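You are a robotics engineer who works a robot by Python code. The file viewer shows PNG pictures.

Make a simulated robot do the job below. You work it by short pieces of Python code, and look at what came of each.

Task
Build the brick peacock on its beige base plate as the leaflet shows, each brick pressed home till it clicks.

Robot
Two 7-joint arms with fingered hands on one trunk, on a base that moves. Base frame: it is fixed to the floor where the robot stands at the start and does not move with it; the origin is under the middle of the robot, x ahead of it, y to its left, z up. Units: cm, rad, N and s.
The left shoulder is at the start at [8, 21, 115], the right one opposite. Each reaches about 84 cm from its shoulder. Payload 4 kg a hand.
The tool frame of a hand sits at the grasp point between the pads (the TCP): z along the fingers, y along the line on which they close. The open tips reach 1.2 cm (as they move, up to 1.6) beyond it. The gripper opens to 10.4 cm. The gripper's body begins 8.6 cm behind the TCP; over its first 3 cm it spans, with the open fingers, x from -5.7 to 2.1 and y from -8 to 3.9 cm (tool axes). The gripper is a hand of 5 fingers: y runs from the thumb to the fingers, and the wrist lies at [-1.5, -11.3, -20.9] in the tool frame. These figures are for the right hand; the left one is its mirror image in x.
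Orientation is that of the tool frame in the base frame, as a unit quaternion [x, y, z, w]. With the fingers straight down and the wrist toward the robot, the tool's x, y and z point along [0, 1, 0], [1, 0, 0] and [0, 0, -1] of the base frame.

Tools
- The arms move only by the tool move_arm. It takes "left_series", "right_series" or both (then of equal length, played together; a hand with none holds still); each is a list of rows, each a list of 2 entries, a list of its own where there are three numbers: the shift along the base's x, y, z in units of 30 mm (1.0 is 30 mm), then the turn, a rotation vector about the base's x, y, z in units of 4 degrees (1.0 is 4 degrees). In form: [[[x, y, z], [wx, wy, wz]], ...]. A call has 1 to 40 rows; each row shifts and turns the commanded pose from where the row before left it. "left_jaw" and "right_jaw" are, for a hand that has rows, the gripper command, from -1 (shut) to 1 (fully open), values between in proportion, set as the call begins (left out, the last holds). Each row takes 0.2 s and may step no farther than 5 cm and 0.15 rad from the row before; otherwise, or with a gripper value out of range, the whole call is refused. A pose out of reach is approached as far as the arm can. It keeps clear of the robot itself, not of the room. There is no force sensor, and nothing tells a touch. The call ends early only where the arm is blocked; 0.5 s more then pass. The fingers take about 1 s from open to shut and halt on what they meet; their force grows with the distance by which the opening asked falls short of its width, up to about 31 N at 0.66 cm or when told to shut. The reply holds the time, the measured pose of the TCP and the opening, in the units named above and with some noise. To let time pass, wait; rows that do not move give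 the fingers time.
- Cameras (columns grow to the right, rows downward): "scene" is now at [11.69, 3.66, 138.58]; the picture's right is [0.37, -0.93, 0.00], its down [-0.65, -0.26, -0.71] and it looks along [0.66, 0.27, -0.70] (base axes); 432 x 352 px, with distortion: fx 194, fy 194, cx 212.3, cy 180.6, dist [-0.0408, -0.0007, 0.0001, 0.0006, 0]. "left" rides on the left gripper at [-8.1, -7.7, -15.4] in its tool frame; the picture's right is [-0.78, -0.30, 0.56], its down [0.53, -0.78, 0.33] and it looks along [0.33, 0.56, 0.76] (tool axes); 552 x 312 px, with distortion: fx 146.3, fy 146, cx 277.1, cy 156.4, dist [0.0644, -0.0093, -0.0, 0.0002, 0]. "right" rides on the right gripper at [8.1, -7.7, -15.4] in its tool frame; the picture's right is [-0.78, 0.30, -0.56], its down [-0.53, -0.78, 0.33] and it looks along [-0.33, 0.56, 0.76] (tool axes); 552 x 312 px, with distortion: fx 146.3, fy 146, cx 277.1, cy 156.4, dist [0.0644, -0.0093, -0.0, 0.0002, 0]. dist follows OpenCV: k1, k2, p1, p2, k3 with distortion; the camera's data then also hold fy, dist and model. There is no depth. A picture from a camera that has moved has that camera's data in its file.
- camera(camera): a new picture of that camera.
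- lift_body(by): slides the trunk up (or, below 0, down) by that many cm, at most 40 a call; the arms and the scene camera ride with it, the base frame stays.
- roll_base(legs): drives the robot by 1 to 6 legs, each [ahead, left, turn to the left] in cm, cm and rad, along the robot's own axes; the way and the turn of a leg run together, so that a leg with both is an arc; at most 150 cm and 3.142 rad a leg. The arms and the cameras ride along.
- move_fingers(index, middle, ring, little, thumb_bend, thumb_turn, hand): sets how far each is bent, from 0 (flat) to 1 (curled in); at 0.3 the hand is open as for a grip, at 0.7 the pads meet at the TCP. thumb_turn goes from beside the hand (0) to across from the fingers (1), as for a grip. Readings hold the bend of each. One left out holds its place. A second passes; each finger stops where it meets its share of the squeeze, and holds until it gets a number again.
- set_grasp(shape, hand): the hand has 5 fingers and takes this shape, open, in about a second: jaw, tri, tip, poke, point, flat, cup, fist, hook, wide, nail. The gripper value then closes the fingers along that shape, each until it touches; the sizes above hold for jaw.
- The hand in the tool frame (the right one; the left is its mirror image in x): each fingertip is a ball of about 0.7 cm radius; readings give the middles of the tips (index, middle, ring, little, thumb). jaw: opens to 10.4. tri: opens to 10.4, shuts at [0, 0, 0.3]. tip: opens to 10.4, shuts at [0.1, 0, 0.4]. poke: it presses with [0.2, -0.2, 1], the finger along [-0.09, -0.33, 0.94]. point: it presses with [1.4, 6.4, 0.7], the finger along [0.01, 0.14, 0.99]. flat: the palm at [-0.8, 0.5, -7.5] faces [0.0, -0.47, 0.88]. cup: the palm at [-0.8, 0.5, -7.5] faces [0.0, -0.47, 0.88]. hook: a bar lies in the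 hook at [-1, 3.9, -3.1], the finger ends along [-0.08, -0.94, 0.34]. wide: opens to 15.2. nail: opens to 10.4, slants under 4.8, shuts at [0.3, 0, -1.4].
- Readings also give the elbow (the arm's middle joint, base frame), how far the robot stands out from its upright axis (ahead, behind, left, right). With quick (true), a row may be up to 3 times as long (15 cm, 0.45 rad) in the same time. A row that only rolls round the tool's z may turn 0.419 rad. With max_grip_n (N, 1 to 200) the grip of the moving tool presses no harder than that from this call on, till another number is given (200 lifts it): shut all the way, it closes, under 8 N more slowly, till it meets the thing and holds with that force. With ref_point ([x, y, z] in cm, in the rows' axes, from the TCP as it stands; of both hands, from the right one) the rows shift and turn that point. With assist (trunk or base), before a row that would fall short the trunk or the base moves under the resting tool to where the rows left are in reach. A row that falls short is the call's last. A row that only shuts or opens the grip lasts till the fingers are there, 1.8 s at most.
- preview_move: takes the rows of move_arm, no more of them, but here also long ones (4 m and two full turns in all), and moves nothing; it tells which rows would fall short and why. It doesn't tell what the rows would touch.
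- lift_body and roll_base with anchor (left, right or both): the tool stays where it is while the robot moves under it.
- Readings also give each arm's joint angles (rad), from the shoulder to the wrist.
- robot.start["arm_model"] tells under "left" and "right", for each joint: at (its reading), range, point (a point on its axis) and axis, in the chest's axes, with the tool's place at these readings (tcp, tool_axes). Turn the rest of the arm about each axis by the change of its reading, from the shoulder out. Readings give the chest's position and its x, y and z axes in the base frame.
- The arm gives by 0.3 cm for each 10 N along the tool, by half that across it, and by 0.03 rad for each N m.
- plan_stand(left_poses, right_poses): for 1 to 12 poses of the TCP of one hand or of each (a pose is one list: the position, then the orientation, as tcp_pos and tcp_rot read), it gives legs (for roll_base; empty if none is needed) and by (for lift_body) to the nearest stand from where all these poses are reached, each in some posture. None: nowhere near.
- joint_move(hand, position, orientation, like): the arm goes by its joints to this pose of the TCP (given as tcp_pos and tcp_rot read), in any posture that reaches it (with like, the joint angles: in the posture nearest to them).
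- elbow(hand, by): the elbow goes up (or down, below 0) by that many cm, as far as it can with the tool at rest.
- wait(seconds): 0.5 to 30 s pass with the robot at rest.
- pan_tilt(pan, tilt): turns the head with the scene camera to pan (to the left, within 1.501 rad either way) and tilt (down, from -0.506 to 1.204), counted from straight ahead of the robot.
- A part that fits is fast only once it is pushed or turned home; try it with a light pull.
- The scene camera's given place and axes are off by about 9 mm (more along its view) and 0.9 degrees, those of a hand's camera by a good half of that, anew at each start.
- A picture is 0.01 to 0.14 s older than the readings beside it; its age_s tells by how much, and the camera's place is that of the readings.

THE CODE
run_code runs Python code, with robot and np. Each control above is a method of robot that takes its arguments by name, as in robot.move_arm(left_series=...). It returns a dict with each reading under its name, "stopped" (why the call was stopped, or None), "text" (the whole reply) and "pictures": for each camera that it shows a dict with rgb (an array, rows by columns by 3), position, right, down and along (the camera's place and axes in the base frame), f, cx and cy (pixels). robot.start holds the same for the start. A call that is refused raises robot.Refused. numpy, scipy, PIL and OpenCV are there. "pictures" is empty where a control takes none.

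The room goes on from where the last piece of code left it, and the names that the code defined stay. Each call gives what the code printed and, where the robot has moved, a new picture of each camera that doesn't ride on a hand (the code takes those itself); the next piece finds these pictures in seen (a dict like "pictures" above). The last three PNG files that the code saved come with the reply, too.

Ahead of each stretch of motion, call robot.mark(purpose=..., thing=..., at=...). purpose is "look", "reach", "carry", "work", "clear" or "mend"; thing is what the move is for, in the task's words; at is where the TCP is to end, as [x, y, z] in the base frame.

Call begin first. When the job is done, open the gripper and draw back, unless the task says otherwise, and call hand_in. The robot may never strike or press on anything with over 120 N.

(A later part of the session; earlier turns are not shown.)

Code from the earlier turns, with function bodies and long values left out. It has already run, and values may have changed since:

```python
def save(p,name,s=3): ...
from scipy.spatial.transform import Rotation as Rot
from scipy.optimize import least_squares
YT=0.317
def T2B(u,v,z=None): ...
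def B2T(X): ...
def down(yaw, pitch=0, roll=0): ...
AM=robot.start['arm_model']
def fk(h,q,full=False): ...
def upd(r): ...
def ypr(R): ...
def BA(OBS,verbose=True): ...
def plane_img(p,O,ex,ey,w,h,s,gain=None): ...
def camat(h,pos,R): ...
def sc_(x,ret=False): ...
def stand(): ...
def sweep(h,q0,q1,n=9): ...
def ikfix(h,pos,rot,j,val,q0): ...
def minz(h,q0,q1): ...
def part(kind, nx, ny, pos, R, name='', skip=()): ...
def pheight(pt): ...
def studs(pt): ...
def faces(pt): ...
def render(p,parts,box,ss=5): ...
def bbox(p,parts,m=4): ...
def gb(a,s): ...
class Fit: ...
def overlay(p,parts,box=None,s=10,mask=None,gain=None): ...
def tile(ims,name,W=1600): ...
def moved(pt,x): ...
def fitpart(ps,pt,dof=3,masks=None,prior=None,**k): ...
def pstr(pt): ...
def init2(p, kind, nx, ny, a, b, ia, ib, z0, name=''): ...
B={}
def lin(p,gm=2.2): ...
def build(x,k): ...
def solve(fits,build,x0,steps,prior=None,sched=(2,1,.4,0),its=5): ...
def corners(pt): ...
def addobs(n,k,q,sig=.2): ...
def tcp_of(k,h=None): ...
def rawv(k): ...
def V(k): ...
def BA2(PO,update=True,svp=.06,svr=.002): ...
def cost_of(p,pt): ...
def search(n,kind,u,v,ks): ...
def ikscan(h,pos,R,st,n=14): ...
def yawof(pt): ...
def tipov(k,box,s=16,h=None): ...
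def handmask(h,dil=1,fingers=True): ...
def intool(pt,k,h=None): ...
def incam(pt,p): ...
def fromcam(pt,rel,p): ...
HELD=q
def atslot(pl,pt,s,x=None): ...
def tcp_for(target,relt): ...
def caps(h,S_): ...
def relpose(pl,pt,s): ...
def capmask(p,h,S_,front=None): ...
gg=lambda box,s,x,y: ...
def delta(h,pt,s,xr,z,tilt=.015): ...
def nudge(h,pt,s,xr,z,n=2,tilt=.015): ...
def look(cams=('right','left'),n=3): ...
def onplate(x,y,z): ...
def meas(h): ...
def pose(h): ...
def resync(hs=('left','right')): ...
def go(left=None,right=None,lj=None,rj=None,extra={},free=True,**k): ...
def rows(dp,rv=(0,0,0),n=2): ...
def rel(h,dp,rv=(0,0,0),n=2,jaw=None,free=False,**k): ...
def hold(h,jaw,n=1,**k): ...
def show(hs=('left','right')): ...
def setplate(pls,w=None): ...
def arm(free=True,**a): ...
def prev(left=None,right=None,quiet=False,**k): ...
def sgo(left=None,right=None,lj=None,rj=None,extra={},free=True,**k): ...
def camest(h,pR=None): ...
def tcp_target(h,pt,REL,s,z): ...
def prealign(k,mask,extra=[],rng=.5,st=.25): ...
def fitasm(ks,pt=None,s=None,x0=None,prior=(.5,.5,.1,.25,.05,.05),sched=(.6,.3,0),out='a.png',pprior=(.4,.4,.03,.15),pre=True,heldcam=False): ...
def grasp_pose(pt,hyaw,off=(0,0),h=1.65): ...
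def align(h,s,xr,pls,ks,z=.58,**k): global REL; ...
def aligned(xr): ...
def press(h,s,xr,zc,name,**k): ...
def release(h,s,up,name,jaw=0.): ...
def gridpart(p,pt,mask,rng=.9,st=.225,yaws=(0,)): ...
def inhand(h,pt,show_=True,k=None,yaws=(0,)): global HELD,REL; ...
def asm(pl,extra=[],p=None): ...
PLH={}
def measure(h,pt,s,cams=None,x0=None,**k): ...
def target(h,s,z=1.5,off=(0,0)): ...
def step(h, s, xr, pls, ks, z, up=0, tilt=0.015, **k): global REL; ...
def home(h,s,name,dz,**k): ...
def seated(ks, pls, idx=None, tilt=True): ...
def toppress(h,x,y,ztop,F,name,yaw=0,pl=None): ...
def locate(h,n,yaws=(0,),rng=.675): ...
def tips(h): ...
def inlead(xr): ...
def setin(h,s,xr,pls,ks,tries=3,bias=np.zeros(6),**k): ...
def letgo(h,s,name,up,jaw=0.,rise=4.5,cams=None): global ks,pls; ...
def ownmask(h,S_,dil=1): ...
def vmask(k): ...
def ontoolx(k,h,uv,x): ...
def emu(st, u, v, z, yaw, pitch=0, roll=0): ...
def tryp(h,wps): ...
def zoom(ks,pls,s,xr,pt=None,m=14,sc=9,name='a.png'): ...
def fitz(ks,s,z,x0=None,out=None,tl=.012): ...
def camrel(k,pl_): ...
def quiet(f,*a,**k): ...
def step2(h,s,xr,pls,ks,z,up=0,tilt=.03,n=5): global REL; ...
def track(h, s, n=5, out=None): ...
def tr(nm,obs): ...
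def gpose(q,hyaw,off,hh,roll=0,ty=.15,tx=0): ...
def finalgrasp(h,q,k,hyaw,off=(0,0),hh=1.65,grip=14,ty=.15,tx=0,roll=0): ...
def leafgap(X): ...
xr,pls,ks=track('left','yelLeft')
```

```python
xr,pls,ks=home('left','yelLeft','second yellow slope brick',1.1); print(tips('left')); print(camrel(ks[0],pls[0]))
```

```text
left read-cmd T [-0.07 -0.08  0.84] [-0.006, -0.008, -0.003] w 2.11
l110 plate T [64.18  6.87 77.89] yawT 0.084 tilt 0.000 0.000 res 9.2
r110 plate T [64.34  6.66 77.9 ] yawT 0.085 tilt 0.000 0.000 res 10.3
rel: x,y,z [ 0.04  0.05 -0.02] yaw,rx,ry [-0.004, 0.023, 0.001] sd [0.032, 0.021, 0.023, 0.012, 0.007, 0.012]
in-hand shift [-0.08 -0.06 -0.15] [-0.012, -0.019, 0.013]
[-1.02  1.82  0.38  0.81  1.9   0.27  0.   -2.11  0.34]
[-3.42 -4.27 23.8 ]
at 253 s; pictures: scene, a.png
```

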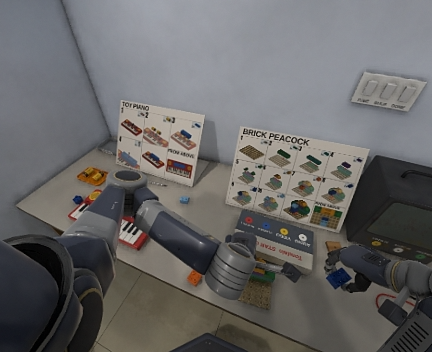

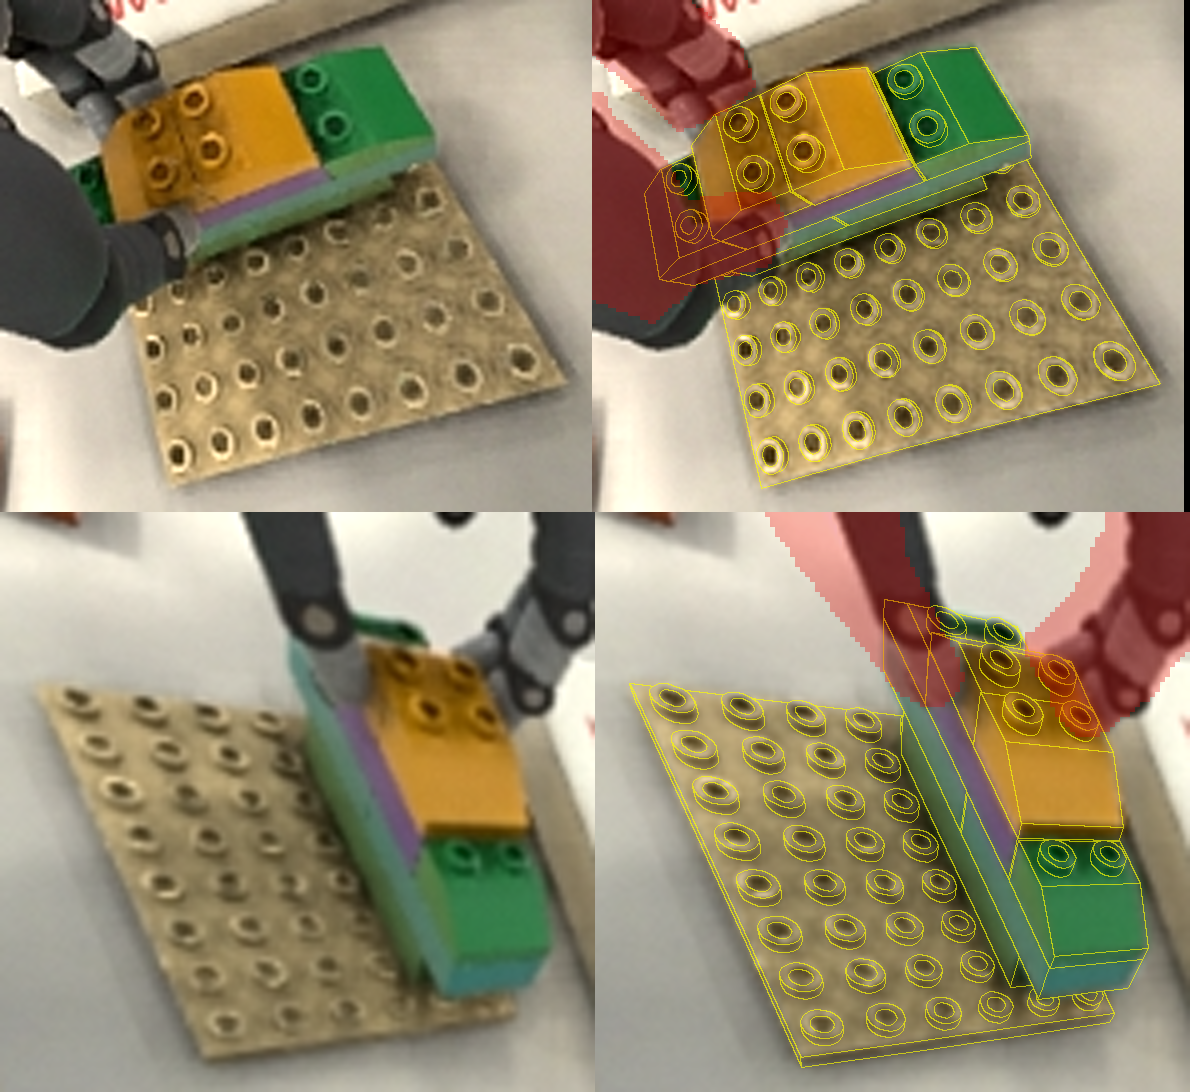

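```python
x=letgo('left','yelLeft','second yellow slope brick',.55,jaw=0.)
show(); print(pstr(B['plate'])); print(PLH)
```

```text
left read-cmd T [ 0.13 -0.18  0.32] [-0.004, -0.001, -0.004] w 2.18
   left read-cmd T [-0.02 -0.22 -0.09] [0.002, 0.002, -0.001] w 5.18
   left read-cmd T [ 0.13 -0.08  0.12] [0.002, 0.002, -0.001] w 5.18
l111 plate T [64.15  6.9  77.93] yawT 0.085 tilt 0.000 0.000 res 9.4
r111 plate T [64.27  6.64 77.95] yawT 0.082 tilt 0.000 0.000 res 10.9
res [9.3, 10.9]
   yelLeft [0.042, 0.016, -0.009] sd [0.013, 0.004, 0.005]
left T [67.58  8.86 89.84] yprT [0.148, -0.002, -0.138] w 5.18 q [ 0.35  1.25 -1.63  2.2   0.62 -1.82  1.9 ] elbT [ 65.3   39.7  106.08]
right T [ 69.91 -13.26  88.46] yprT [0.748, 0.002, 0.007] w 2.65 q [ 0.21  0.28  0.14  2.14  0.59 -2.02 -0.72] elbT [ 45.65 -15.31  85.64]
t 256.5 baseT [31.19  7.07] 0.323 chest z 114.89
plate T [64.21  6.77 77.89] yawT 0.084 tilt 0.000 0.000
{'right': array([ 0.1 , -0.11,  0.06]), 'left': array([-0.1 ,  0.11,  0.04])}
at 256 s; pictures: scene, a.png
```

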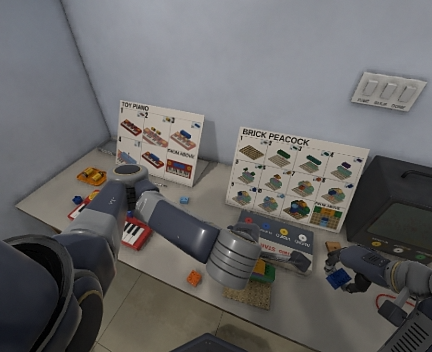

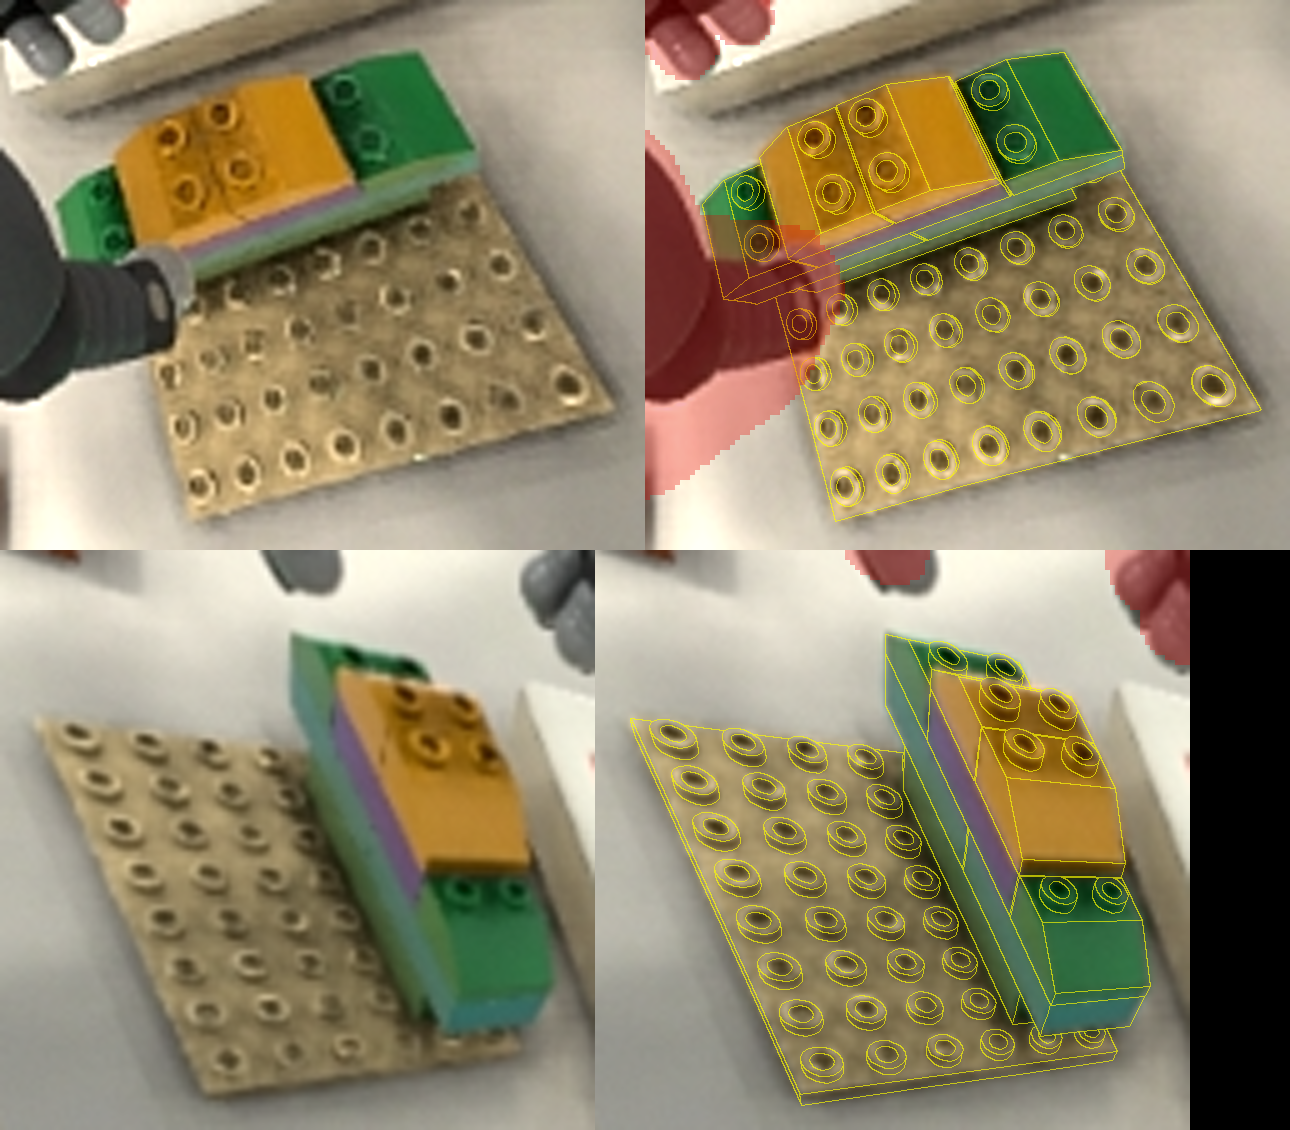

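```python
resync()
print(pstr(B['orange']))
k='l100'; q,sd=fitpart([V(k)],B['orange'],3,prior=[1,1,.3],sched=(1,.4,0)); print(pstr(q)); 
k='r100'; q,sd=fitpart([V(k)],B['orange'],3,prior=[1,1,.3],sched=(1,.4,0)); print(pstr(q))
def P_(u,v,z,y,pitch=0,roll=0): return (T2B(u,v,z),down(YT+y,pitch,roll))
for roll in (0,-.15,-.25):
  for y in (-.19,1.38):
    W=[P_(63,17,89,y*.7),P_(60,22,83,y,0,roll),P_(60,22,79.6,y,0,roll),P_(60,22,84,y,0,roll),P_(62,7,84,1.655,0,roll),P_(62.6,6.6,80,1.655,0,roll)]
    print(roll,y,tryp('left',W))
print(robot.start['arm_model']['left'].keys() if isinstance(robot.start['arm_model']['left'],dict) else '')
print(robot.start['arm_model']['left'])
```

```text
orange T [59.97 22.   77.89] yawT 1.379 tilt 0.000 0.000
orange T [60.02 22.   77.89] yawT 1.379 tilt 0.000 0.000
orange T [60.18 21.78 77.89] yawT 1.366 tilt 0.000 0.000
0 -0.19 rt: row 5, 6 (row 5: joint 6, 7 at its end (1 is at the shoulder); short by 5.7 cm and 0.698 rad; another posture of the arm reaches the last pose; with assist the ro
0 1.38 rt: row 2, 3, 4, 5, 6 (row 2: joint 6, 7 at its end (1 is at the shoulder); short by 6.2 cm and 0.314 rad; another posture of the arm reaches the last pose; with assi
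-0.15 -0.19 rt: row 5, 6 (row 5: joint 6, 7 at its end (1 is at the shoulder); short by 6.9 cm and 0.855 rad; another posture of the arm reaches the last pose; with assist the ro
-0.15 1.38 rt: row 2, 3, 4, 5, 6 (row 2: joint 6, 7 at its end (1 is at the shoulder); short by 6.7 cm and 0.367 rad; another posture of the arm reaches the last pose; with assi
-0.25 -0.19 rt: row 5, 6 (row 5: joint 3, 6 at its end (1 is at the shoulder); short by 7.6 cm and 0.942 rad; another posture of the arm reaches the last pose; with assist the ro
-0.25 1.38 rt: row 2, 3, 4, 5, 6 (row 2: joint 6, 7 at its end (1 is at the shoulder); short by 7.1 cm and 0.419 rad; another posture of the arm reaches the last pose; with assi
dict_keys(['at', 'range', 'point', 'axis', 'slides', 'tcp', 'tool_axes'])
{'at': [-1.74585, -1.16204, 2.54644, 2.12616, 1.31895, -2.00608, 0.31765], 'range': [[-1.8675, 1.8675], [-1.15192, 2.16421], [-2.56563, 2.56563], [0.03491, 2.56563], [-2.86234, 2.86234], [-2.00713, 2.00713], [-3.00197, 3.00197]], 'point': [[7.79, 20.76, 7.06], [7.8, 20.77, 0.06], [9.24, 28.91, -3.49], [11.4, 47.45, -13.32], [14.63, 42.94, -5.24], [23.44, 37.11, 12.21], [27.67, 37.13, 6.63]], 'axis': [[-0.0018, -0.002, 1.0], [-0.9847, 0.1741, -0.0014], [-0.1604, -0.9044, 0.3955], [0.7775, -0.3626, -0.5138], [-0.4321, 0.2856, -0.8554], [-0.2488, -0.9495, -0.1914], [-0.6039, -0.0024, 0.7971]], 'slides': [False, False, False, False, False, False, False], 'tcp': [34.84, 35.67, -8.69], 'tool_axes': [[-0.0001, 1.0, 0.0029], [1.0, 0.0001, 0.0026], [0.0026, 0.0029, -1.0]]}
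at 256 s; pictures: scene
```

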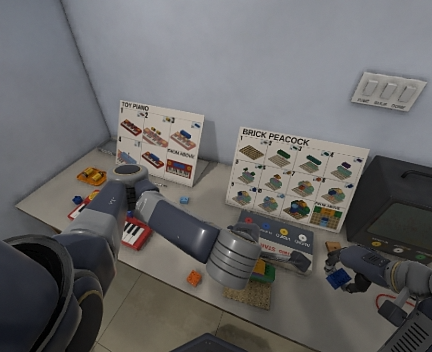

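```python
print(stand())
for roll in (0,-.2):
    print('roll',roll); r_=ikscan('left',*P_(62.6,6.6,80,1.655,0,roll),stand(),n=20); print(r_)
```

```text
[27.43, 16.44, 0.323, 114.89]
roll 0
[array([-0.28,  1.51, -2.02,  1.44,  1.71, -1.75, -2.92]), array([-1.72,  1.27,  1.74,  1.44, -1.9 , -1.59,  1.93]), array([ 1.42, -1.01, -1.7 ,  1.44, -1.61, -1.84,  1.89]), array([-1.64,  1.51,  2.01,  1.44,  0.95,  1.37, -1.1 ]), array([-0.31,  1.57, -2.09,  1.44, -1.36,  1.69,  0.21]), array([ 1.41, -1.03, -1.68,  1.44,  1.52,  1.83, -1.26])]
roll -0.2
[array([-0.36,  1.54, -2.08,  1.51,  1.65, -1.72, -2.7 ]), array([ 1.27, -0.95, -1.69,  1.51, -1.6 , -1.77,  2.05]), array([-1.87,  0.92,  1.42,  1.51, -1.57, -1.79,  2.05]), array([-1.87,  0.92,  1.42,  1.51,  1.57,  1.79, -1.1 ]), array([ 1.27, -0.96, -1.67,  1.51,  1.52,  1.75, -1.09]), array([-1.72,  1.58,  2.13,  1.51,  0.78,  1.17, -0.84]), array([-0.38,  1.57, -2.12,  1.51, -1.45,  1.68,  0.43])]
at 256 s; pictures: none, as the robot has not moved
```

```python
def ikfree(h,pos,rot,st,j,val,q0,wide=True):
    Rz=Rot.from_euler('z',st[2]).as_matrix(); p=Rz.T@(np.array(pos)-[st[0],st[1],st[3]]); Rt=Rz.T@rot.as_matrix()
    def res(q):
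        a,b=fk(h,q); return np.r_[a-p,20*Rot.from_matrix(b@Rt.T).as_rotvec(),3*(q[j]-val)]
    r=least_squares(res,q0,max_nfev=80); return r.x,np.linalg.norm(r.fun)
def elb(h,q,st):
    a,b_,pts=fk(h,q,True); Rz=Rot.from_euler('z',st[2]); return B2T(Rz.apply(pts[3])+[st[0],st[1],st[3]])
def ST(u,v,hd=0,z=115): return list(T2B(u,v))+[YT+hd,z]
for st in [ST(31.2,7),ST(31.2,7,0,125),ST(31.2,7,.3),ST(29,-5),ST(27,-17)]:
    print(B2T(np.array(st[:2])),st[2]-YT,st[3])
    for roll in (-.1,):
        q0=np.array([-.28,1.51,-2.02,1.44,1.71,-1.75,3.36])
        for v in (-2.5,-2.2,-1.9,-1.5,-1.0,-.5):
            q,e=ikfree('left',*P_(62.6,6.6,80,1.655,0,roll),st,2,v,q0); q0=q; print('  ',roll,q,round(e,2),elb('left',q,st))
```

```text
[31.2  7. ] 0.0 115
   -0.1 [-0.56  1.82 -2.5   1.49  2.11 -1.37  3.36] 0.0 [ 64.    13.61 123.93]
   -0.1 [-0.38  1.64 -2.2   1.49  1.83 -1.6   3.45] 0.0 [ 67.31  18.19 118.33]
   -0.1 [-0.25  1.39 -1.9   1.49  1.52 -1.87  3.48] 0.0 [ 68.18  22.23 110.39]
   -0.1 [-0.2   1.02 -1.5   1.49  1.05 -2.24  3.36] 0.0 [64.37 24.7  99.22]
   -0.1 [-0.35  0.68 -1.    1.49  0.37 -2.47  2.98] 0.0 [56.45 23.24 91.  ]
   -0.1 [-0.65  0.52 -0.5   1.49 -0.18 -2.5   2.6 ] 0.0 [50.24 20.52 88.13]
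[31.2  7. ] 0.0 125
   -0.1 [-0.57  1.5  -2.5   1.27  1.93 -1.32  3.38] 0.0 [ 64.93  12.55 124.57]
   -0.1 [-0.4   1.33 -2.2   1.27  1.59 -1.55  3.43] 0.0 [ 66.72  17.77 119.09]
   -0.1 [-0.28  1.11 -1.9   1.27  1.25 -1.8   3.39] 0.0 [ 65.64  22.13 112.3 ]
   -0.1 [-0.23  0.8  -1.5   1.27  0.76 -2.06  3.21] 0.0 [ 60.35  24.86 104.09]
   -0.1 [-0.37  0.53 -1.    1.27  0.21 -2.19  2.92] 0.0 [52.98 24.16 98.69]
   -0.1 [-0.66  0.41 -0.5   1.27 -0.16 -2.2   2.7 ] 0.0 [47.81 22.22 96.86]
[31.2  7. ] 0.3 115
   -0.1 [-0.81  1.76 -2.5   1.26  2.07 -1.45  3.16] 0.0 [ 58.48  15.83 122.29]
   -0.1 [-0.67  1.61 -2.2   1.26  1.79 -1.64  3.24] 0.0 [ 61.    19.85 117.55]
   -0.1 [-0.57  1.42 -1.9   1.26  1.49 -1.86  3.25] 0.0 [ 61.71  23.11 111.16]
   -0.1 [-0.53  1.13 -1.5   1.26  1.03 -2.14  3.15] 0.0 [ 59.29  25.02 102.01]
   -0.1 [-0.65  0.83 -1.    1.26  0.41 -2.35  2.85] 0.0 [53.24 23.52 94.02]
   -0.1 [-0.89  0.67 -0.5   1.26 -0.14 -2.38  2.53] 0.0 [47.42 20.33 90.48]
[29. -5.] 0.0 115
   -0.1 [-0.19  1.86 -2.5   1.8   1.84 -1.27  3.38] 0.0 [ 64.76  11.57 125.29]
   -0.1 [ 0.04  1.63 -2.2   1.8   1.58 -1.59  3.42] 0.0 [ 66.58  18.52 118.19]
   -0.1 [ 0.22  1.28 -1.9   1.79  1.24 -1.98  3.36] 0.0 [ 64.65  23.96 107.21]
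   -0.1 [ 0.3   0.75 -1.5   1.79  0.55 -2.41  2.95] 0.0 [55.63 23.74 93.02]
   -0.1 [ 0.08  0.38 -1.    1.79 -0.21 -2.47  2.36] 0.0 [46.94 18.3  86.87]
   -0.1 [-0.31  0.27 -0.5   1.79 -0.53 -2.41  2.12] 0.0 [43.1  14.85 85.68]
[ 27. -17.] 0.0 115
   -0.1 [ 0.26  1.86 -2.5   1.95  1.5  -1.26  3.27] 0.0 [ 61.8   12.24 125.23]
   -0.1 [ 0.53  1.59 -2.2   1.95  1.25 -1.63  3.2 ] 0.0 [ 59.86  20.28 116.93]
   -0.1 [ 0.76  1.14 -1.9   1.95  0.83 -2.07  2.94] 0.0 [ 53.44  24.22 103.29]
   -0.1 [ 0.88  0.46 -1.5   1.95 -0.14 -2.31  2.14] 0.0 [41.68 15.29 88.15]
   -0.1 [ 0.58  0.17 -1.    1.95 -0.58 -2.2   1.77] 0.0 [37.32  7.44 85.33]
   -0.1 [ 0.13  0.11 -0.5   1.95 -0.69 -2.15  1.69] 0.0 [36.31  4.98 85.06]
at 256 s; pictures: none, as the robot has not moved
```

```python
RG=np.array(AM['left']['range'])
def best(h,pose_,st,q0,js=np.arange(-2.5,.1,.15)):
    out=[]; rg=np.array(AM[h]['range'])
    for v in js:
        q,e=ikfree(h,*pose_,st,2,v,q0)
        if e<.05: q0=q; out.append((np.minimum(q-rg[:,0],rg[:,1]-q).min(),q))
    return max(out,key=lambda t:t[0]) if out else (-9,q0)
for (u,v,hd) in [(31.2,7,0),(31.2,7,.3),(31.2,7,.5),(29,-5,0),(29,-5,.3),(27,-17,0)]:
  for z in (115,125,132,138):
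    st=ST(u,v,hd,z); m,q=best('left',P_(62.6,6.6,80,1.655,0,-.05),st,np.array([-.56,1.6,-2.5,1.3,2.0,-1.37,3.36]))
    print(u,v,hd,z,round(m,2),q,elb('left',q,st))
print([k for k in robot.start.keys()]); print(robot.start['text'][:1500])
```

```text
31.2 7 0 115 -0.29 [-0.54  1.82 -2.5   1.47  2.14 -1.37  3.29] [ 64.24  14.04 123.93]
31.2 7 0 125 -0.12 [-0.26  0.69 -1.3   1.25  0.57 -2.13  3.07] [ 57.66  24.94 101.66]
31.2 7 0 132 0.05 [-1.01  0.39  0.05  1.03 -0.38 -1.95  2.6 ] [ 44.    19.72 103.53]
31.2 7 0 138 0.26 [-1.01  0.43  0.05  0.76 -0.36 -1.75  2.68] [ 44.74  18.64 110.  ]
31.2 7 0.3 115 -0.1 [-0.8   1.76 -2.5   1.23  2.11 -1.46  3.1 ] [ 58.65  16.11 122.18]
31.2 7 0.3 125 -0.0 [-0.6   0.93 -1.45  1.01  0.82 -1.96  3.  ] [ 55.93  24.08 106.9 ]
31.2 7 0.3 132 0.17 [-1.2   0.58  0.05  0.75 -0.44 -1.84  2.53] [ 41.69  17.55 105.88]
31.2 7 0.3 138 0.37 [-1.19  0.67  0.05  0.41 -0.43 -1.6   2.63] [ 43.23  15.86 113.31]
31.2 7 0.5 115 0.03 [-0.97  1.71 -2.5   1.08  2.07 -1.5   2.97] [ 54.87  16.61 120.89]
31.2 7 0.5 125 0.12 [-0.83  1.   -1.45  0.84  0.84 -1.89  2.88] [ 52.44  22.85 108.52]
31.2 7 0.5 132 0.26 [-1.32  0.71  0.05  0.55 -0.47 -1.74  2.49] [ 40.41  15.75 108.03]
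31.2 7 0.5 138 -0.17 [-1.35  0.85 -2.5  -0.13  2.11 -1.46  2.59] [ 44.55  12.04 119.45]
29 -5 0 115 -0.22 [ 0.28  1.1  -1.75  1.77  1.08 -2.15  3.22] [ 62.19  25.1  101.93]
29 -5 0 125 -0.06 [ 0.34  0.75 -1.75  1.55  0.61 -2.07  3.  ] [ 55.81  24.57 103.49]
29 -5 0 132 0.12 [-0.75  0.13  0.05  1.34 -0.5  -1.89  2.32] [ 38.1   14.51 102.05]
29 -5 0 138 0.3 [-0.75  0.16  0.05  1.1  -0.48 -1.71  2.42] [ 38.75  13.91 108.12]
29 -5 0.3 115 -0.06 [-0.11  1.24 -1.75  1.54  1.14 -2.03  3.06] [ 57.88  24.59 105.65]
29 -5 0.3 125 0.05 [-0.12  0.97 -1.75  1.32  0.84 -1.91  2.95] [ 54.48  23.45 108.31]
29 -5 0.3 132 0.19 [-0.96  0.33  0.05  1.1  -0.54 -1.81  2.26] [ 36.49  12.32 103.03]
29 -5 0.3 138 0.38 [-0.95  0.37  0.05  0.85 -0.53 -1.63  2.36] [ 37.43  11.65 109.37]
27 -17 0 115 -0.03 [ 0.74  1.19 -1.9   1.92  0.92 -2.04  2.93] [ 54.27  24.14 104.56]
27 -17 0 125 0.13 [ 0.77  0.97 -2.05  1.69  0.65 -1.87  2.87] [ 51.79  22.55 108.84]
27 -17 0 132 0.36 [ 1.05 -0.07 -1.3   1.48 -0.68 -1.65  1.94] [ 31.94   2.59 102.16]
27 -17 0 138 0.49 [-0.37  0.01  0.05  1.25 -0.6  -1.52  2.11] [ 33.33   4.31 108.04]
['stopped', 'text', 'time', 'left_tcp_pos', 'left_tcp_rot', 'left_gripper_width', 'left_shape', 'left_bend', 'left_fingertips', 'left_joint angles', 'left_elbow', 'right_tcp_pos', 'right_tcp_rot', 'right_gripper_width', 'right_shape', 'right_bend', 'right_fingertips', 'right_joint angles', 'right_elbow', 'trunk travel left (down, up)', 'robot x, y, heading', 'stands out', 'chest position', 'chest axes', 'head pan, tilt', 'pictures', 'arm_model']
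time: 0.0
left_tcp_pos: [35.17, 36.13, 106.11]
left_tcp_rot: [0.707, 0.707, -0.002, 0.0]
left_gripper_width: 10.37
left_shape: jaw
left_bend: [0.3, 0.3, 0.3, 0.3, 0.3, 0.97]
left_fingertips: [[-0.61, 5.82, 0.31], [1.03, 5.92, 0.39], [2.8, 5.99, 0.02], [4.32, 5.71, -1.92], [0.01, -5.95, 0.17]]
left_joint angles: [-1.745, -1.162, 2.546, 2.126, 1.319, -2.005, 0.318]
left_elbow: [11.64, 47.75, 101.48]
right_tcp_pos: [42.07, 8.15, 110.04]
right_tcp_rot: [0.707, 0.707, -0.001, 0.0]
right_gripper_width: 10.35
right_shape: jaw
right_bend: [0.3, 0.3, 0.3, 0.3, 0.3, 0.97]
right_fingertips: [[0.56, 5.79, 0.32], [-1.07, 5.91, 0.41], [-2.81, 5.86, 0.04], [-4.25, 5.7, -1.87], [-0.06, -5.89, 0.24]]
right_joint angles: [-1.201, 1.26, 0.407, 1.6, -1.063, -2.012, 0.103]
right_elbow: [17.48, 5.37, 104.24]
trunk travel left (down, up): [-52.5, 31.5]
robot x, y, heading: [-0.09, 0.12, -0.003]
stands out: [49.7, 27.0, 54.7, 29.1]
chest position: [0.18, 0.27, 114.99]
chest axes: [[1.0, 0.0, -0.0018], [0.0, 1.0, -0.002], [0.0018, 0.002, 1.0]]
head pan, tilt: [0.382, 0.773]
at 256 s; pictures: none, as the robot has not moved
```

```python
def mirq(q): return q*np.array([-1,1,-1,1,-1,1,-1])
qa=np.array([-.56,1.3,-2.5,1.0,2.0,-1.37,3.0])
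JS=np.arange(-2.5,.9,.15)
for z in (134,138,141):
    st=ST(31.2,7,0,z); print('chest',z)
    for nm,h,ps in [('or pick',"left",P_(60,22,79.6,1.38,0,-.1)),('or put','left',P_(62.6,6.6,80,1.655,0,-.1)),('or above','left',P_(62.6,6.6,85,1.655,0,-.1)),('blue put','right',P_(61.8,6.6,82,-1.487,0,.1)),('blue above','right',P_(61.8,6.6,88,-1.487,0,.1)),('rpost','right',P_(70,-13,88.4,.75))]:
        m,q=best(h,ps,st,qa if h=='left' else mirq(qa),JS if h=='left' else -JS); print('  ',nm,round(m,2),q,elb(h,q,st))
```

```text
chest 134
   or pick 0.36 [-0.5  -0.19 -0.25  1.53 -0.63 -1.64  2.22] [ 32.68  31.87 104.96]
   or put 0.24 [-1.46  0.46  0.8   0.97 -0.8  -1.77  2.5 ] [ 38.98  15.69 106.53]
   or above 0.09 [-1.51  0.45  0.8   1.15 -0.81 -1.92  2.41] [ 38.37  15.88 106.45]
   blue put -0.84 [-1.49  1.29  2.5   1.15  3.7  -0.89 -3.82] [ 40.13  15.05 127.24]
   blue above 0.22 [-1.62  1.39  2.35  1.34  0.76  0.96 -0.86] [ 36.22  15.45 130.03]
   rpost 0.75 [-0.84 -0.19  1.    1.76  0.67 -1.26 -0.95] [ 33.22 -18.17 104.74]
chest 138
   or pick 0.55 [ 0.11 -0.22 -0.7   1.37 -0.77 -1.46  2.19] [ 30.91  28.19 109.11]
   or put 0.37 [-1.39  0.49  0.8   0.78 -0.83 -1.64  2.58] [ 39.93  14.92 110.9 ]
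   or above 0.21 [-1.47  0.46  0.8   1.01 -0.8  -1.8   2.49] [ 38.82  15.8  110.48]
   blue put -0.84 [-1.46  1.17  2.5   0.99  3.7  -0.91 -3.76] [ 41.06  13.96 127.74]
   blue above -0.84 [-1.5   1.35  2.5   1.22  3.69 -0.88 -3.84] [ 39.8   15.42 133.05]
   rpost 0.9 [-0.91 -0.24  1.    1.64  0.72 -1.11 -0.98] [ 32.73 -19.53 109.05]
chest 141
   or pick 0.65 [ 0.32 -0.22 -0.85  1.24 -0.82 -1.36  2.23] [ 31.24  26.78 112.03]
   or put 0.36 [-1.32  0.53  0.8   0.6  -0.88 -1.53  2.64] [ 41.16  13.97 114.44]
   or above 0.3 [-1.43  0.47  0.8   0.88 -0.81 -1.71  2.54] [ 39.38  15.37 113.67]
   blue put -0.81 [-1.41  1.07  2.5   0.85  3.67 -0.93 -3.7 ] [ 42.06  12.8  128.16]
   blue above -0.84 [-1.48  1.26  2.5   1.11  3.71 -0.89 -3.81] [ 40.32  14.82 133.36]
   rpost 0.93 [-0.7  -0.17  0.85  1.54  0.7  -1.07 -1.1 ] [ 33.1  -17.19 111.65]
at 256 s; pictures: none, as the robot has not moved
```

```python
robot.mark(purpose='reach',thing='orange brick',at=list(T2B(60,22,79.6)))
r=upd(robot.lift_body(by=23,anchor='both')); print(r['stopped'], r['text'][r['text'].find('head pan'):][:300])
resync(); show()
for roll in (-.1,):
  for y in (-.19,1.38):
    W=[P_(63,17,89,y*.7),P_(60,22,83,y,0,roll),P_(60,22,79.6,y,0,roll),P_(60,22,84,y,0,roll),P_(62,7,84,1.655,0,roll),P_(62.6,6.6,80,1.655,0,roll)]
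    print(roll,y,tryp('left',W))
```

```text
None head pan, tilt: [0.382, 0.773]
left T [67.64  8.72 89.67] yprT [0.145, -0.004, -0.139] w 5.18 q [ 0.4   0.93 -2.24  1.72  0.08 -1.32  2.15] elbT [ 61.28  38.92 121.02]
right T [ 69.97 -13.4   88.33] yprT [0.748, -0.0, 0.0] w 2.7 q [ 0.21 -0.12  0.11  1.65  0.6  -1.24 -1.18] elbT [ 34.16 -12.92 108.42]
t 260.5 baseT [31.19  7.07] 0.323 chest z 138.1
-0.1 -0.19 rt: row 2, 3, 4, 5 (row 2: joint 3 at its end (1 is at the shoulder); short by 7.7 cm and 0.105 rad; another posture of the arm reaches the last pose; with assist the
-0.1 1.38 ok
at 261 s; pictures: scene
```

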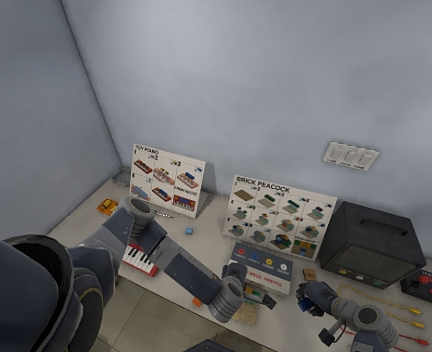

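```python
pg,Rg=gpose(B['orange'],0,(0,0),1.85,-.1)
robot.mark(purpose='reach',thing='orange brick',at=list(pg))
Lw=[P_(62.5,18,88.5,1.0,0,-.12),(pg+[0,0,3.],Rg)]
print(prev(left=Lw+[(pg,Rg),(pg+[0,0,4],Rg),P_(62,7,84,1.655,0,-.1),P_(62.6,6.6,80,1.655,0,-.1)]))
sgo(left=Lw,lj=0.)
q,k=locate('left','orange',(0,)); show(); save(V(k),'b.png',2)
```

```text
True
   left read-cmd T [-0.04  0.23  0.1 ] [0.006, 0.0, 0.004] w 5.18
l112 orange T [59.97 22.   77.89] yawT 1.379 tilt 0.000 0.000 -> orange T [60.17 21.87 77.93] yawT 1.372 tilt 0.000 0.000
left T [59.96 22.37 82.84] yprT [1.382, 0.006, -0.099] w 5.18 q [ 0.77  0.52 -2.24  1.51  0.11 -1.78  2.82] elbT [ 49.32  40.16 112.55]
right T [ 69.97 -13.41  88.38] yprT [0.748, -0.0, 0.0] w 2.68 q [ 0.21 -0.12  0.11  1.65  0.6  -1.24 -1.18] elbT [ 34.16 -12.92 108.42]
t 263.5 baseT [31.19  7.07] 0.323 chest z 138.07
at 264 s; pictures: scene, c.png, b.png
```

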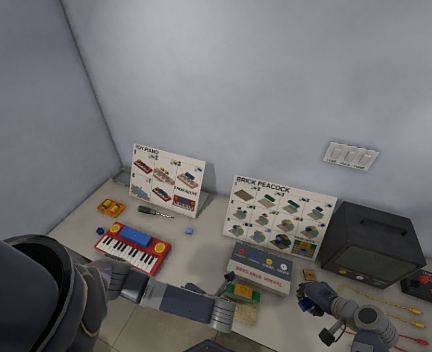

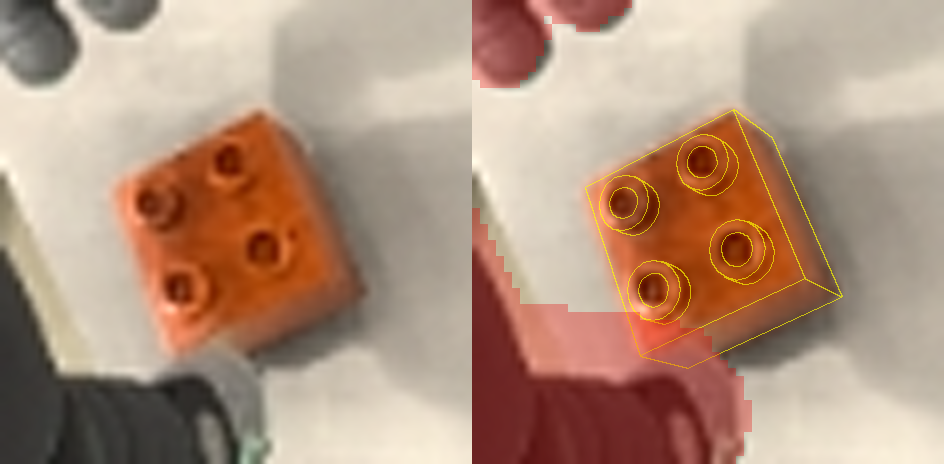

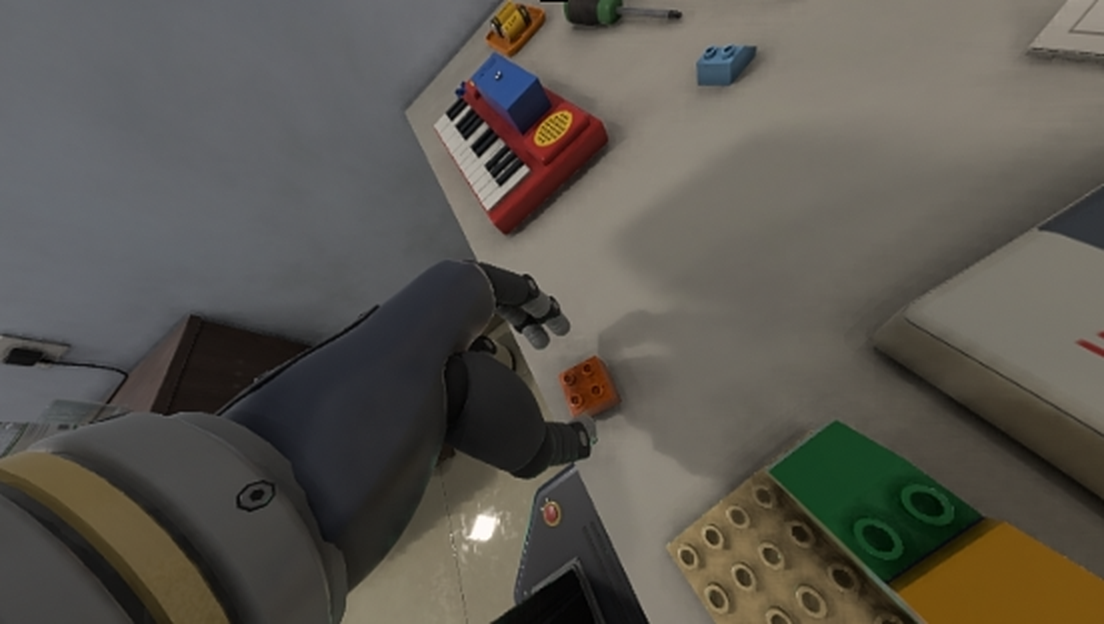

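```python
def finalgrasp(h,q,k,hyaw,off=(0,0),hh=1.65,grip=14,ty=.15,tx=0,roll=0,close=True):
    pg,R=gpose(q,hyaw,off,hh,roll,ty,tx)
    c=V(k); ce=camest(h); pg=pg+.3*(ce['position']-c['position']); p0,R0=pose(h)
    sgo(**{h:[(np.r_[pg[:2],p0[2]-.4*(p0[2]-pg[2])],R),(pg,R)]},vmax=1.3,rnd=.4,free=False)
    if close: hold(h,-1,max_grip_n=grip); hold(h,-1,n=2)
B['orange']=q
finalgrasp('left',q,k,0,(0,0),1.83,roll=-.1,ty=.2,close=False)
q,k=locate('left','orange',(0,)); print(intool(q,k)[0],tips('left')); show(('left',))
```

```text
left read-cmd T [-0.03  0.01  0.03] [0.006, 0.0, -0.0] w 5.18
l113 orange T [60.17 21.87 77.93] yawT 1.372 tilt 0.000 0.000 -> orange T [60.26 21.9  77.94] yawT 1.380 tilt 0.000 0.000
[ 0.07 -0.17  1.86] [-0.95  3.37  0.45  0.95  3.33  0.38  0.02 -3.4   0.34]
left T [60.18 22.07 79.8 ] yprT [1.372, 0.006, -0.099] w 5.18 q [ 0.79  0.44 -2.22  1.39  0.04 -1.7   2.77] elbT [ 47.89  38.8  111.58]
t 264.7 baseT [31.19  7.07] 0.323 chest z 138.02
at 265 s; pictures: scene, c.png
```

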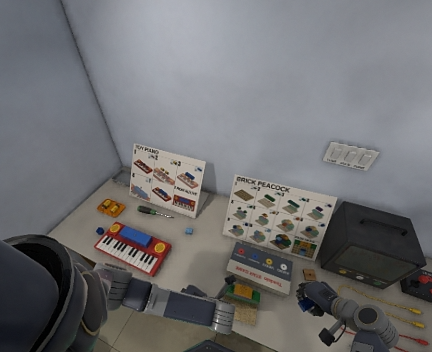

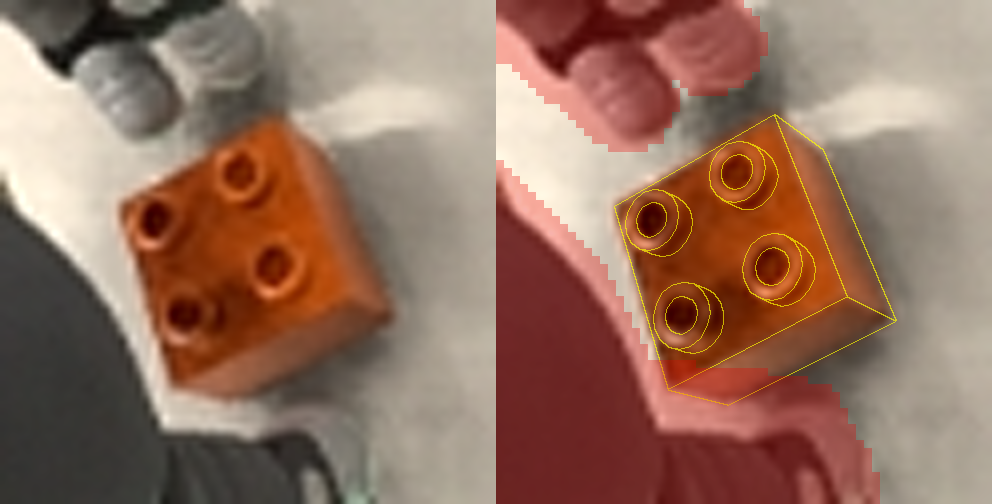

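```python
hold('left',-1,max_grip_n=14); hold('left',-1,n=2)
q['flip']=np.pi/2; B['orange']=q; inhand('left',q); print(HELD.get('flip')); show(('left',))
ph,Rh=target('left','orange',1.3); print(B2T(ph),ypr(Rh)-[YT,0,0])
```

```text
left read-cmd T [-0.03  0.01  0.04] [0.006, 0.0, -0.0] w 2.72
   left read-cmd T [-0.03  0.01  0.03] [0.006, 0.0, -0.0] w 2.62
l114 orange T [60.22 21.75 78.01] yawT 1.323 tilt -0.007 0.001 in tool [ 0.07 -0.31  1.79] tips [-0.97  1.83  0.38  0.95  1.77  0.39  0.07 -2.33  0.31]
1.5707963267948966
left T [60.18 22.07 79.8 ] yprT [1.372, 0.006, -0.099] w 2.62 q [ 0.79  0.44 -2.22  1.39  0.04 -1.7   2.77] elbT [ 47.89  38.8  111.58]
t 267.1 baseT [31.19  7.07] 0.323 chest z 138.03
[62.48  7.16 81.64] [ 1.7 -0.  -0.1]
at 267 s; pictures: scene, b.png
```

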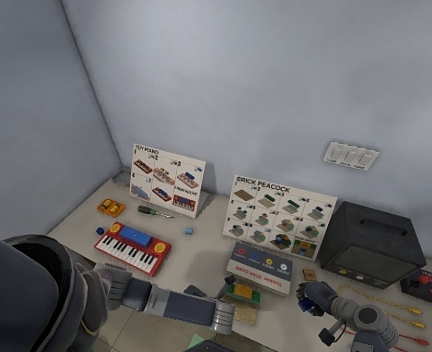

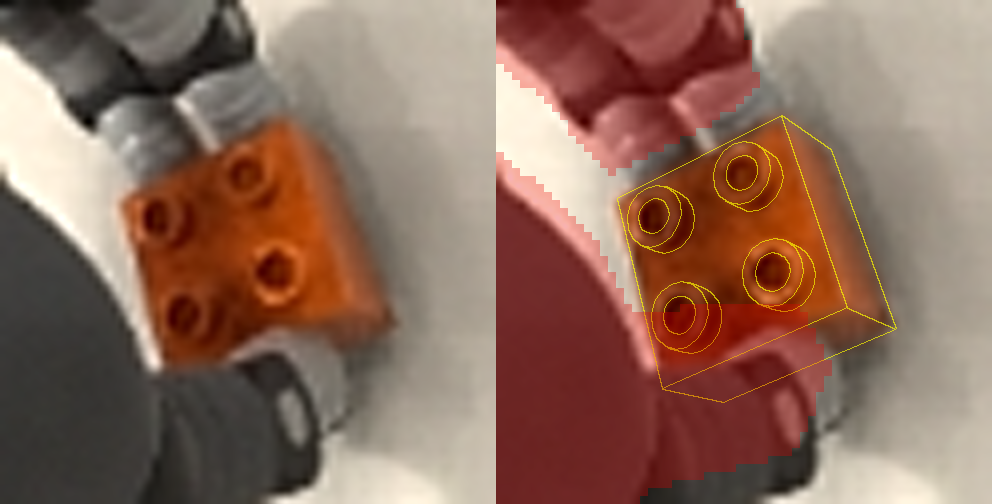

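```python
k='l114'; q=dict(HELD); q['pos']=np.r_[HELD['pos'][:2],77.92]; q['R']=Rot.from_euler('z',yawof(HELD))
q,sd=fitpart([V(k)],q,3,masks=[vmask(k)],prior=[1,1,.15],sched=(.5,.3,0)); HELD=q; REL=incam(q,V(k)); print(pstr(q),intool(q,k)[0])
ph,Rh=target('left','orange',1.3); p0,R0=pose('left'); print(B2T(ph),ypr(Rh)-[YT,0,0])
Lw=[(p0+[0,0,4.],R0),(ph+T2B(-.8,0,2.3),Rh),(ph,Rh)]
ok=prev(left=Lw+[(ph-[0,0,2.3],Rh)],rnd=1.5); print(ok)
if ok:
    robot.mark(purpose='carry',thing='orange brick',at=list(ph-[0,0,1.3]))
    sgo(left=Lw,rnd=1.5); show()
    ks=look(('left','right','scene'))
    for k in ks: save(V(k),k[0]+'.png',2)
```

```text
orange T [60.19 21.79 77.92] yawT 1.327 tilt 0.000 0.000 [ 0.11 -0.29  1.88]
[62.53  7.14 81.73] [ 1.7 -0.  -0.1]
True
   left read-cmd T [-0.29  0.25  0.17] [-0.002, 0.004, -0.002] w 2.57
left T [62.23  7.39 81.9 ] yprT [1.698, -0.001, -0.096] w 2.57 q [-0.46  0.5  -1.03  0.91  0.26 -1.84  3.  ] elbT [ 52.04  23.46 111.6 ]
right T [ 69.88 -13.38  88.34] yprT [0.748, -0.001, 0.002] w 2.68 q [ 0.21 -0.12  0.11  1.65  0.6  -1.24 -1.18] elbT [ 33.97 -12.96 108.44]
t 269.8 baseT [31.19  7.07] 0.323 chest z 138.12
at 270 s; pictures: scene, l.png, r.png, s.png
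```

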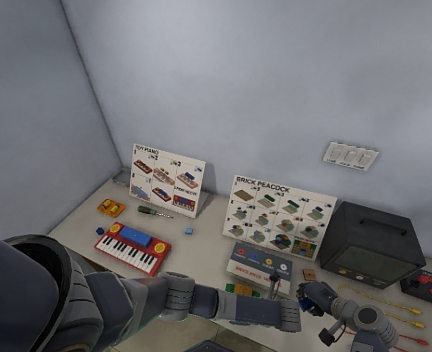

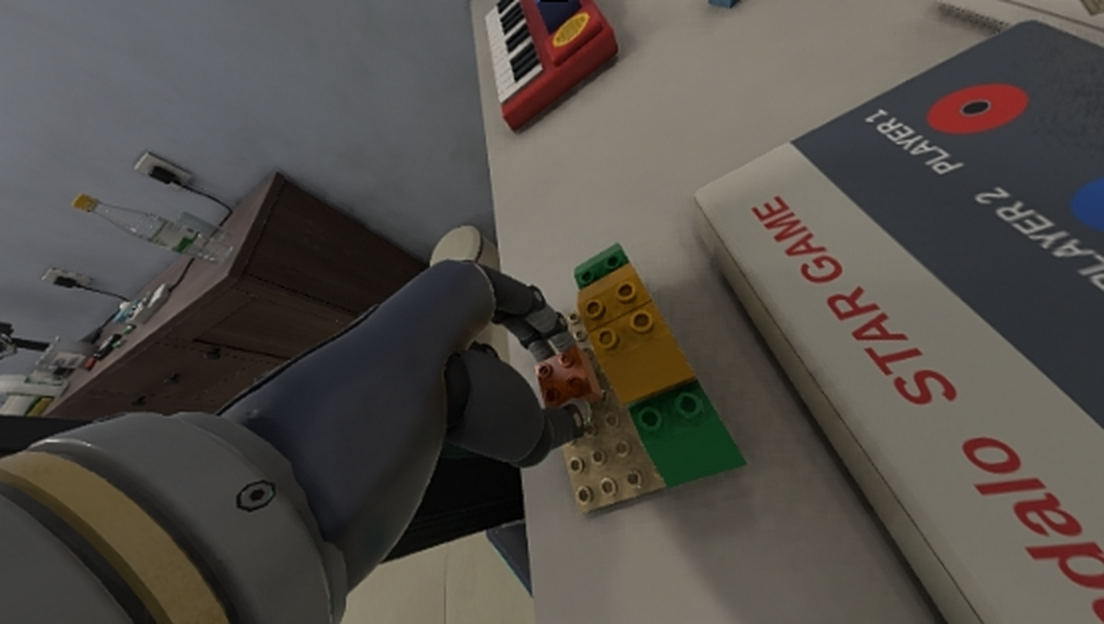

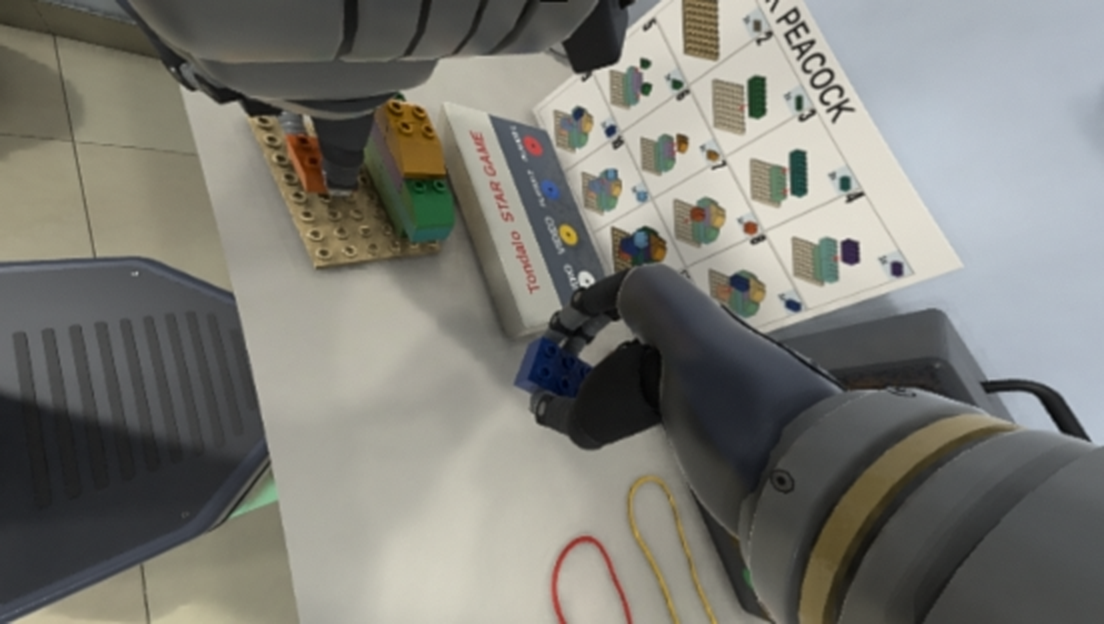

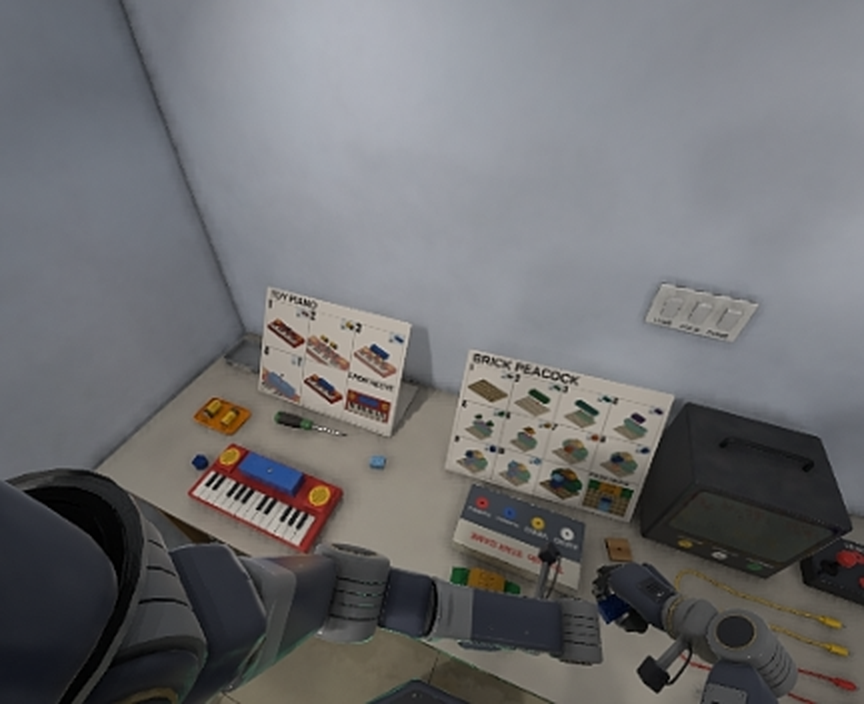

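```python
xr,pls,ks=track('left','orange',out='a.png'); print(pstr(pls[1]))
```

```text
['l116', 'r116'] plate T [64.44  6.92 77.82] yawT 0.081 tilt 0.000 0.000 cam [ 4.63 -6.08 19.87] 
 free  [-0.44, 0.327, 1.411, 0.014, -0.005, 0.019] 
 rigid [-0.436, 0.325, 1.464, 0.001, -0.007, 0.0] 
 fixz  [-0.434, 0.312, 1.464, 0.015, -0.003, 0.01] 
 tips [-0.9   1.65  0.43  0.95  1.77  0.39  0.07 -2.33  0.31]
plate T [64.26  6.74 77.82] yawT 0.082 tilt 0.000 0.000
at 270 s; pictures: a.png
```

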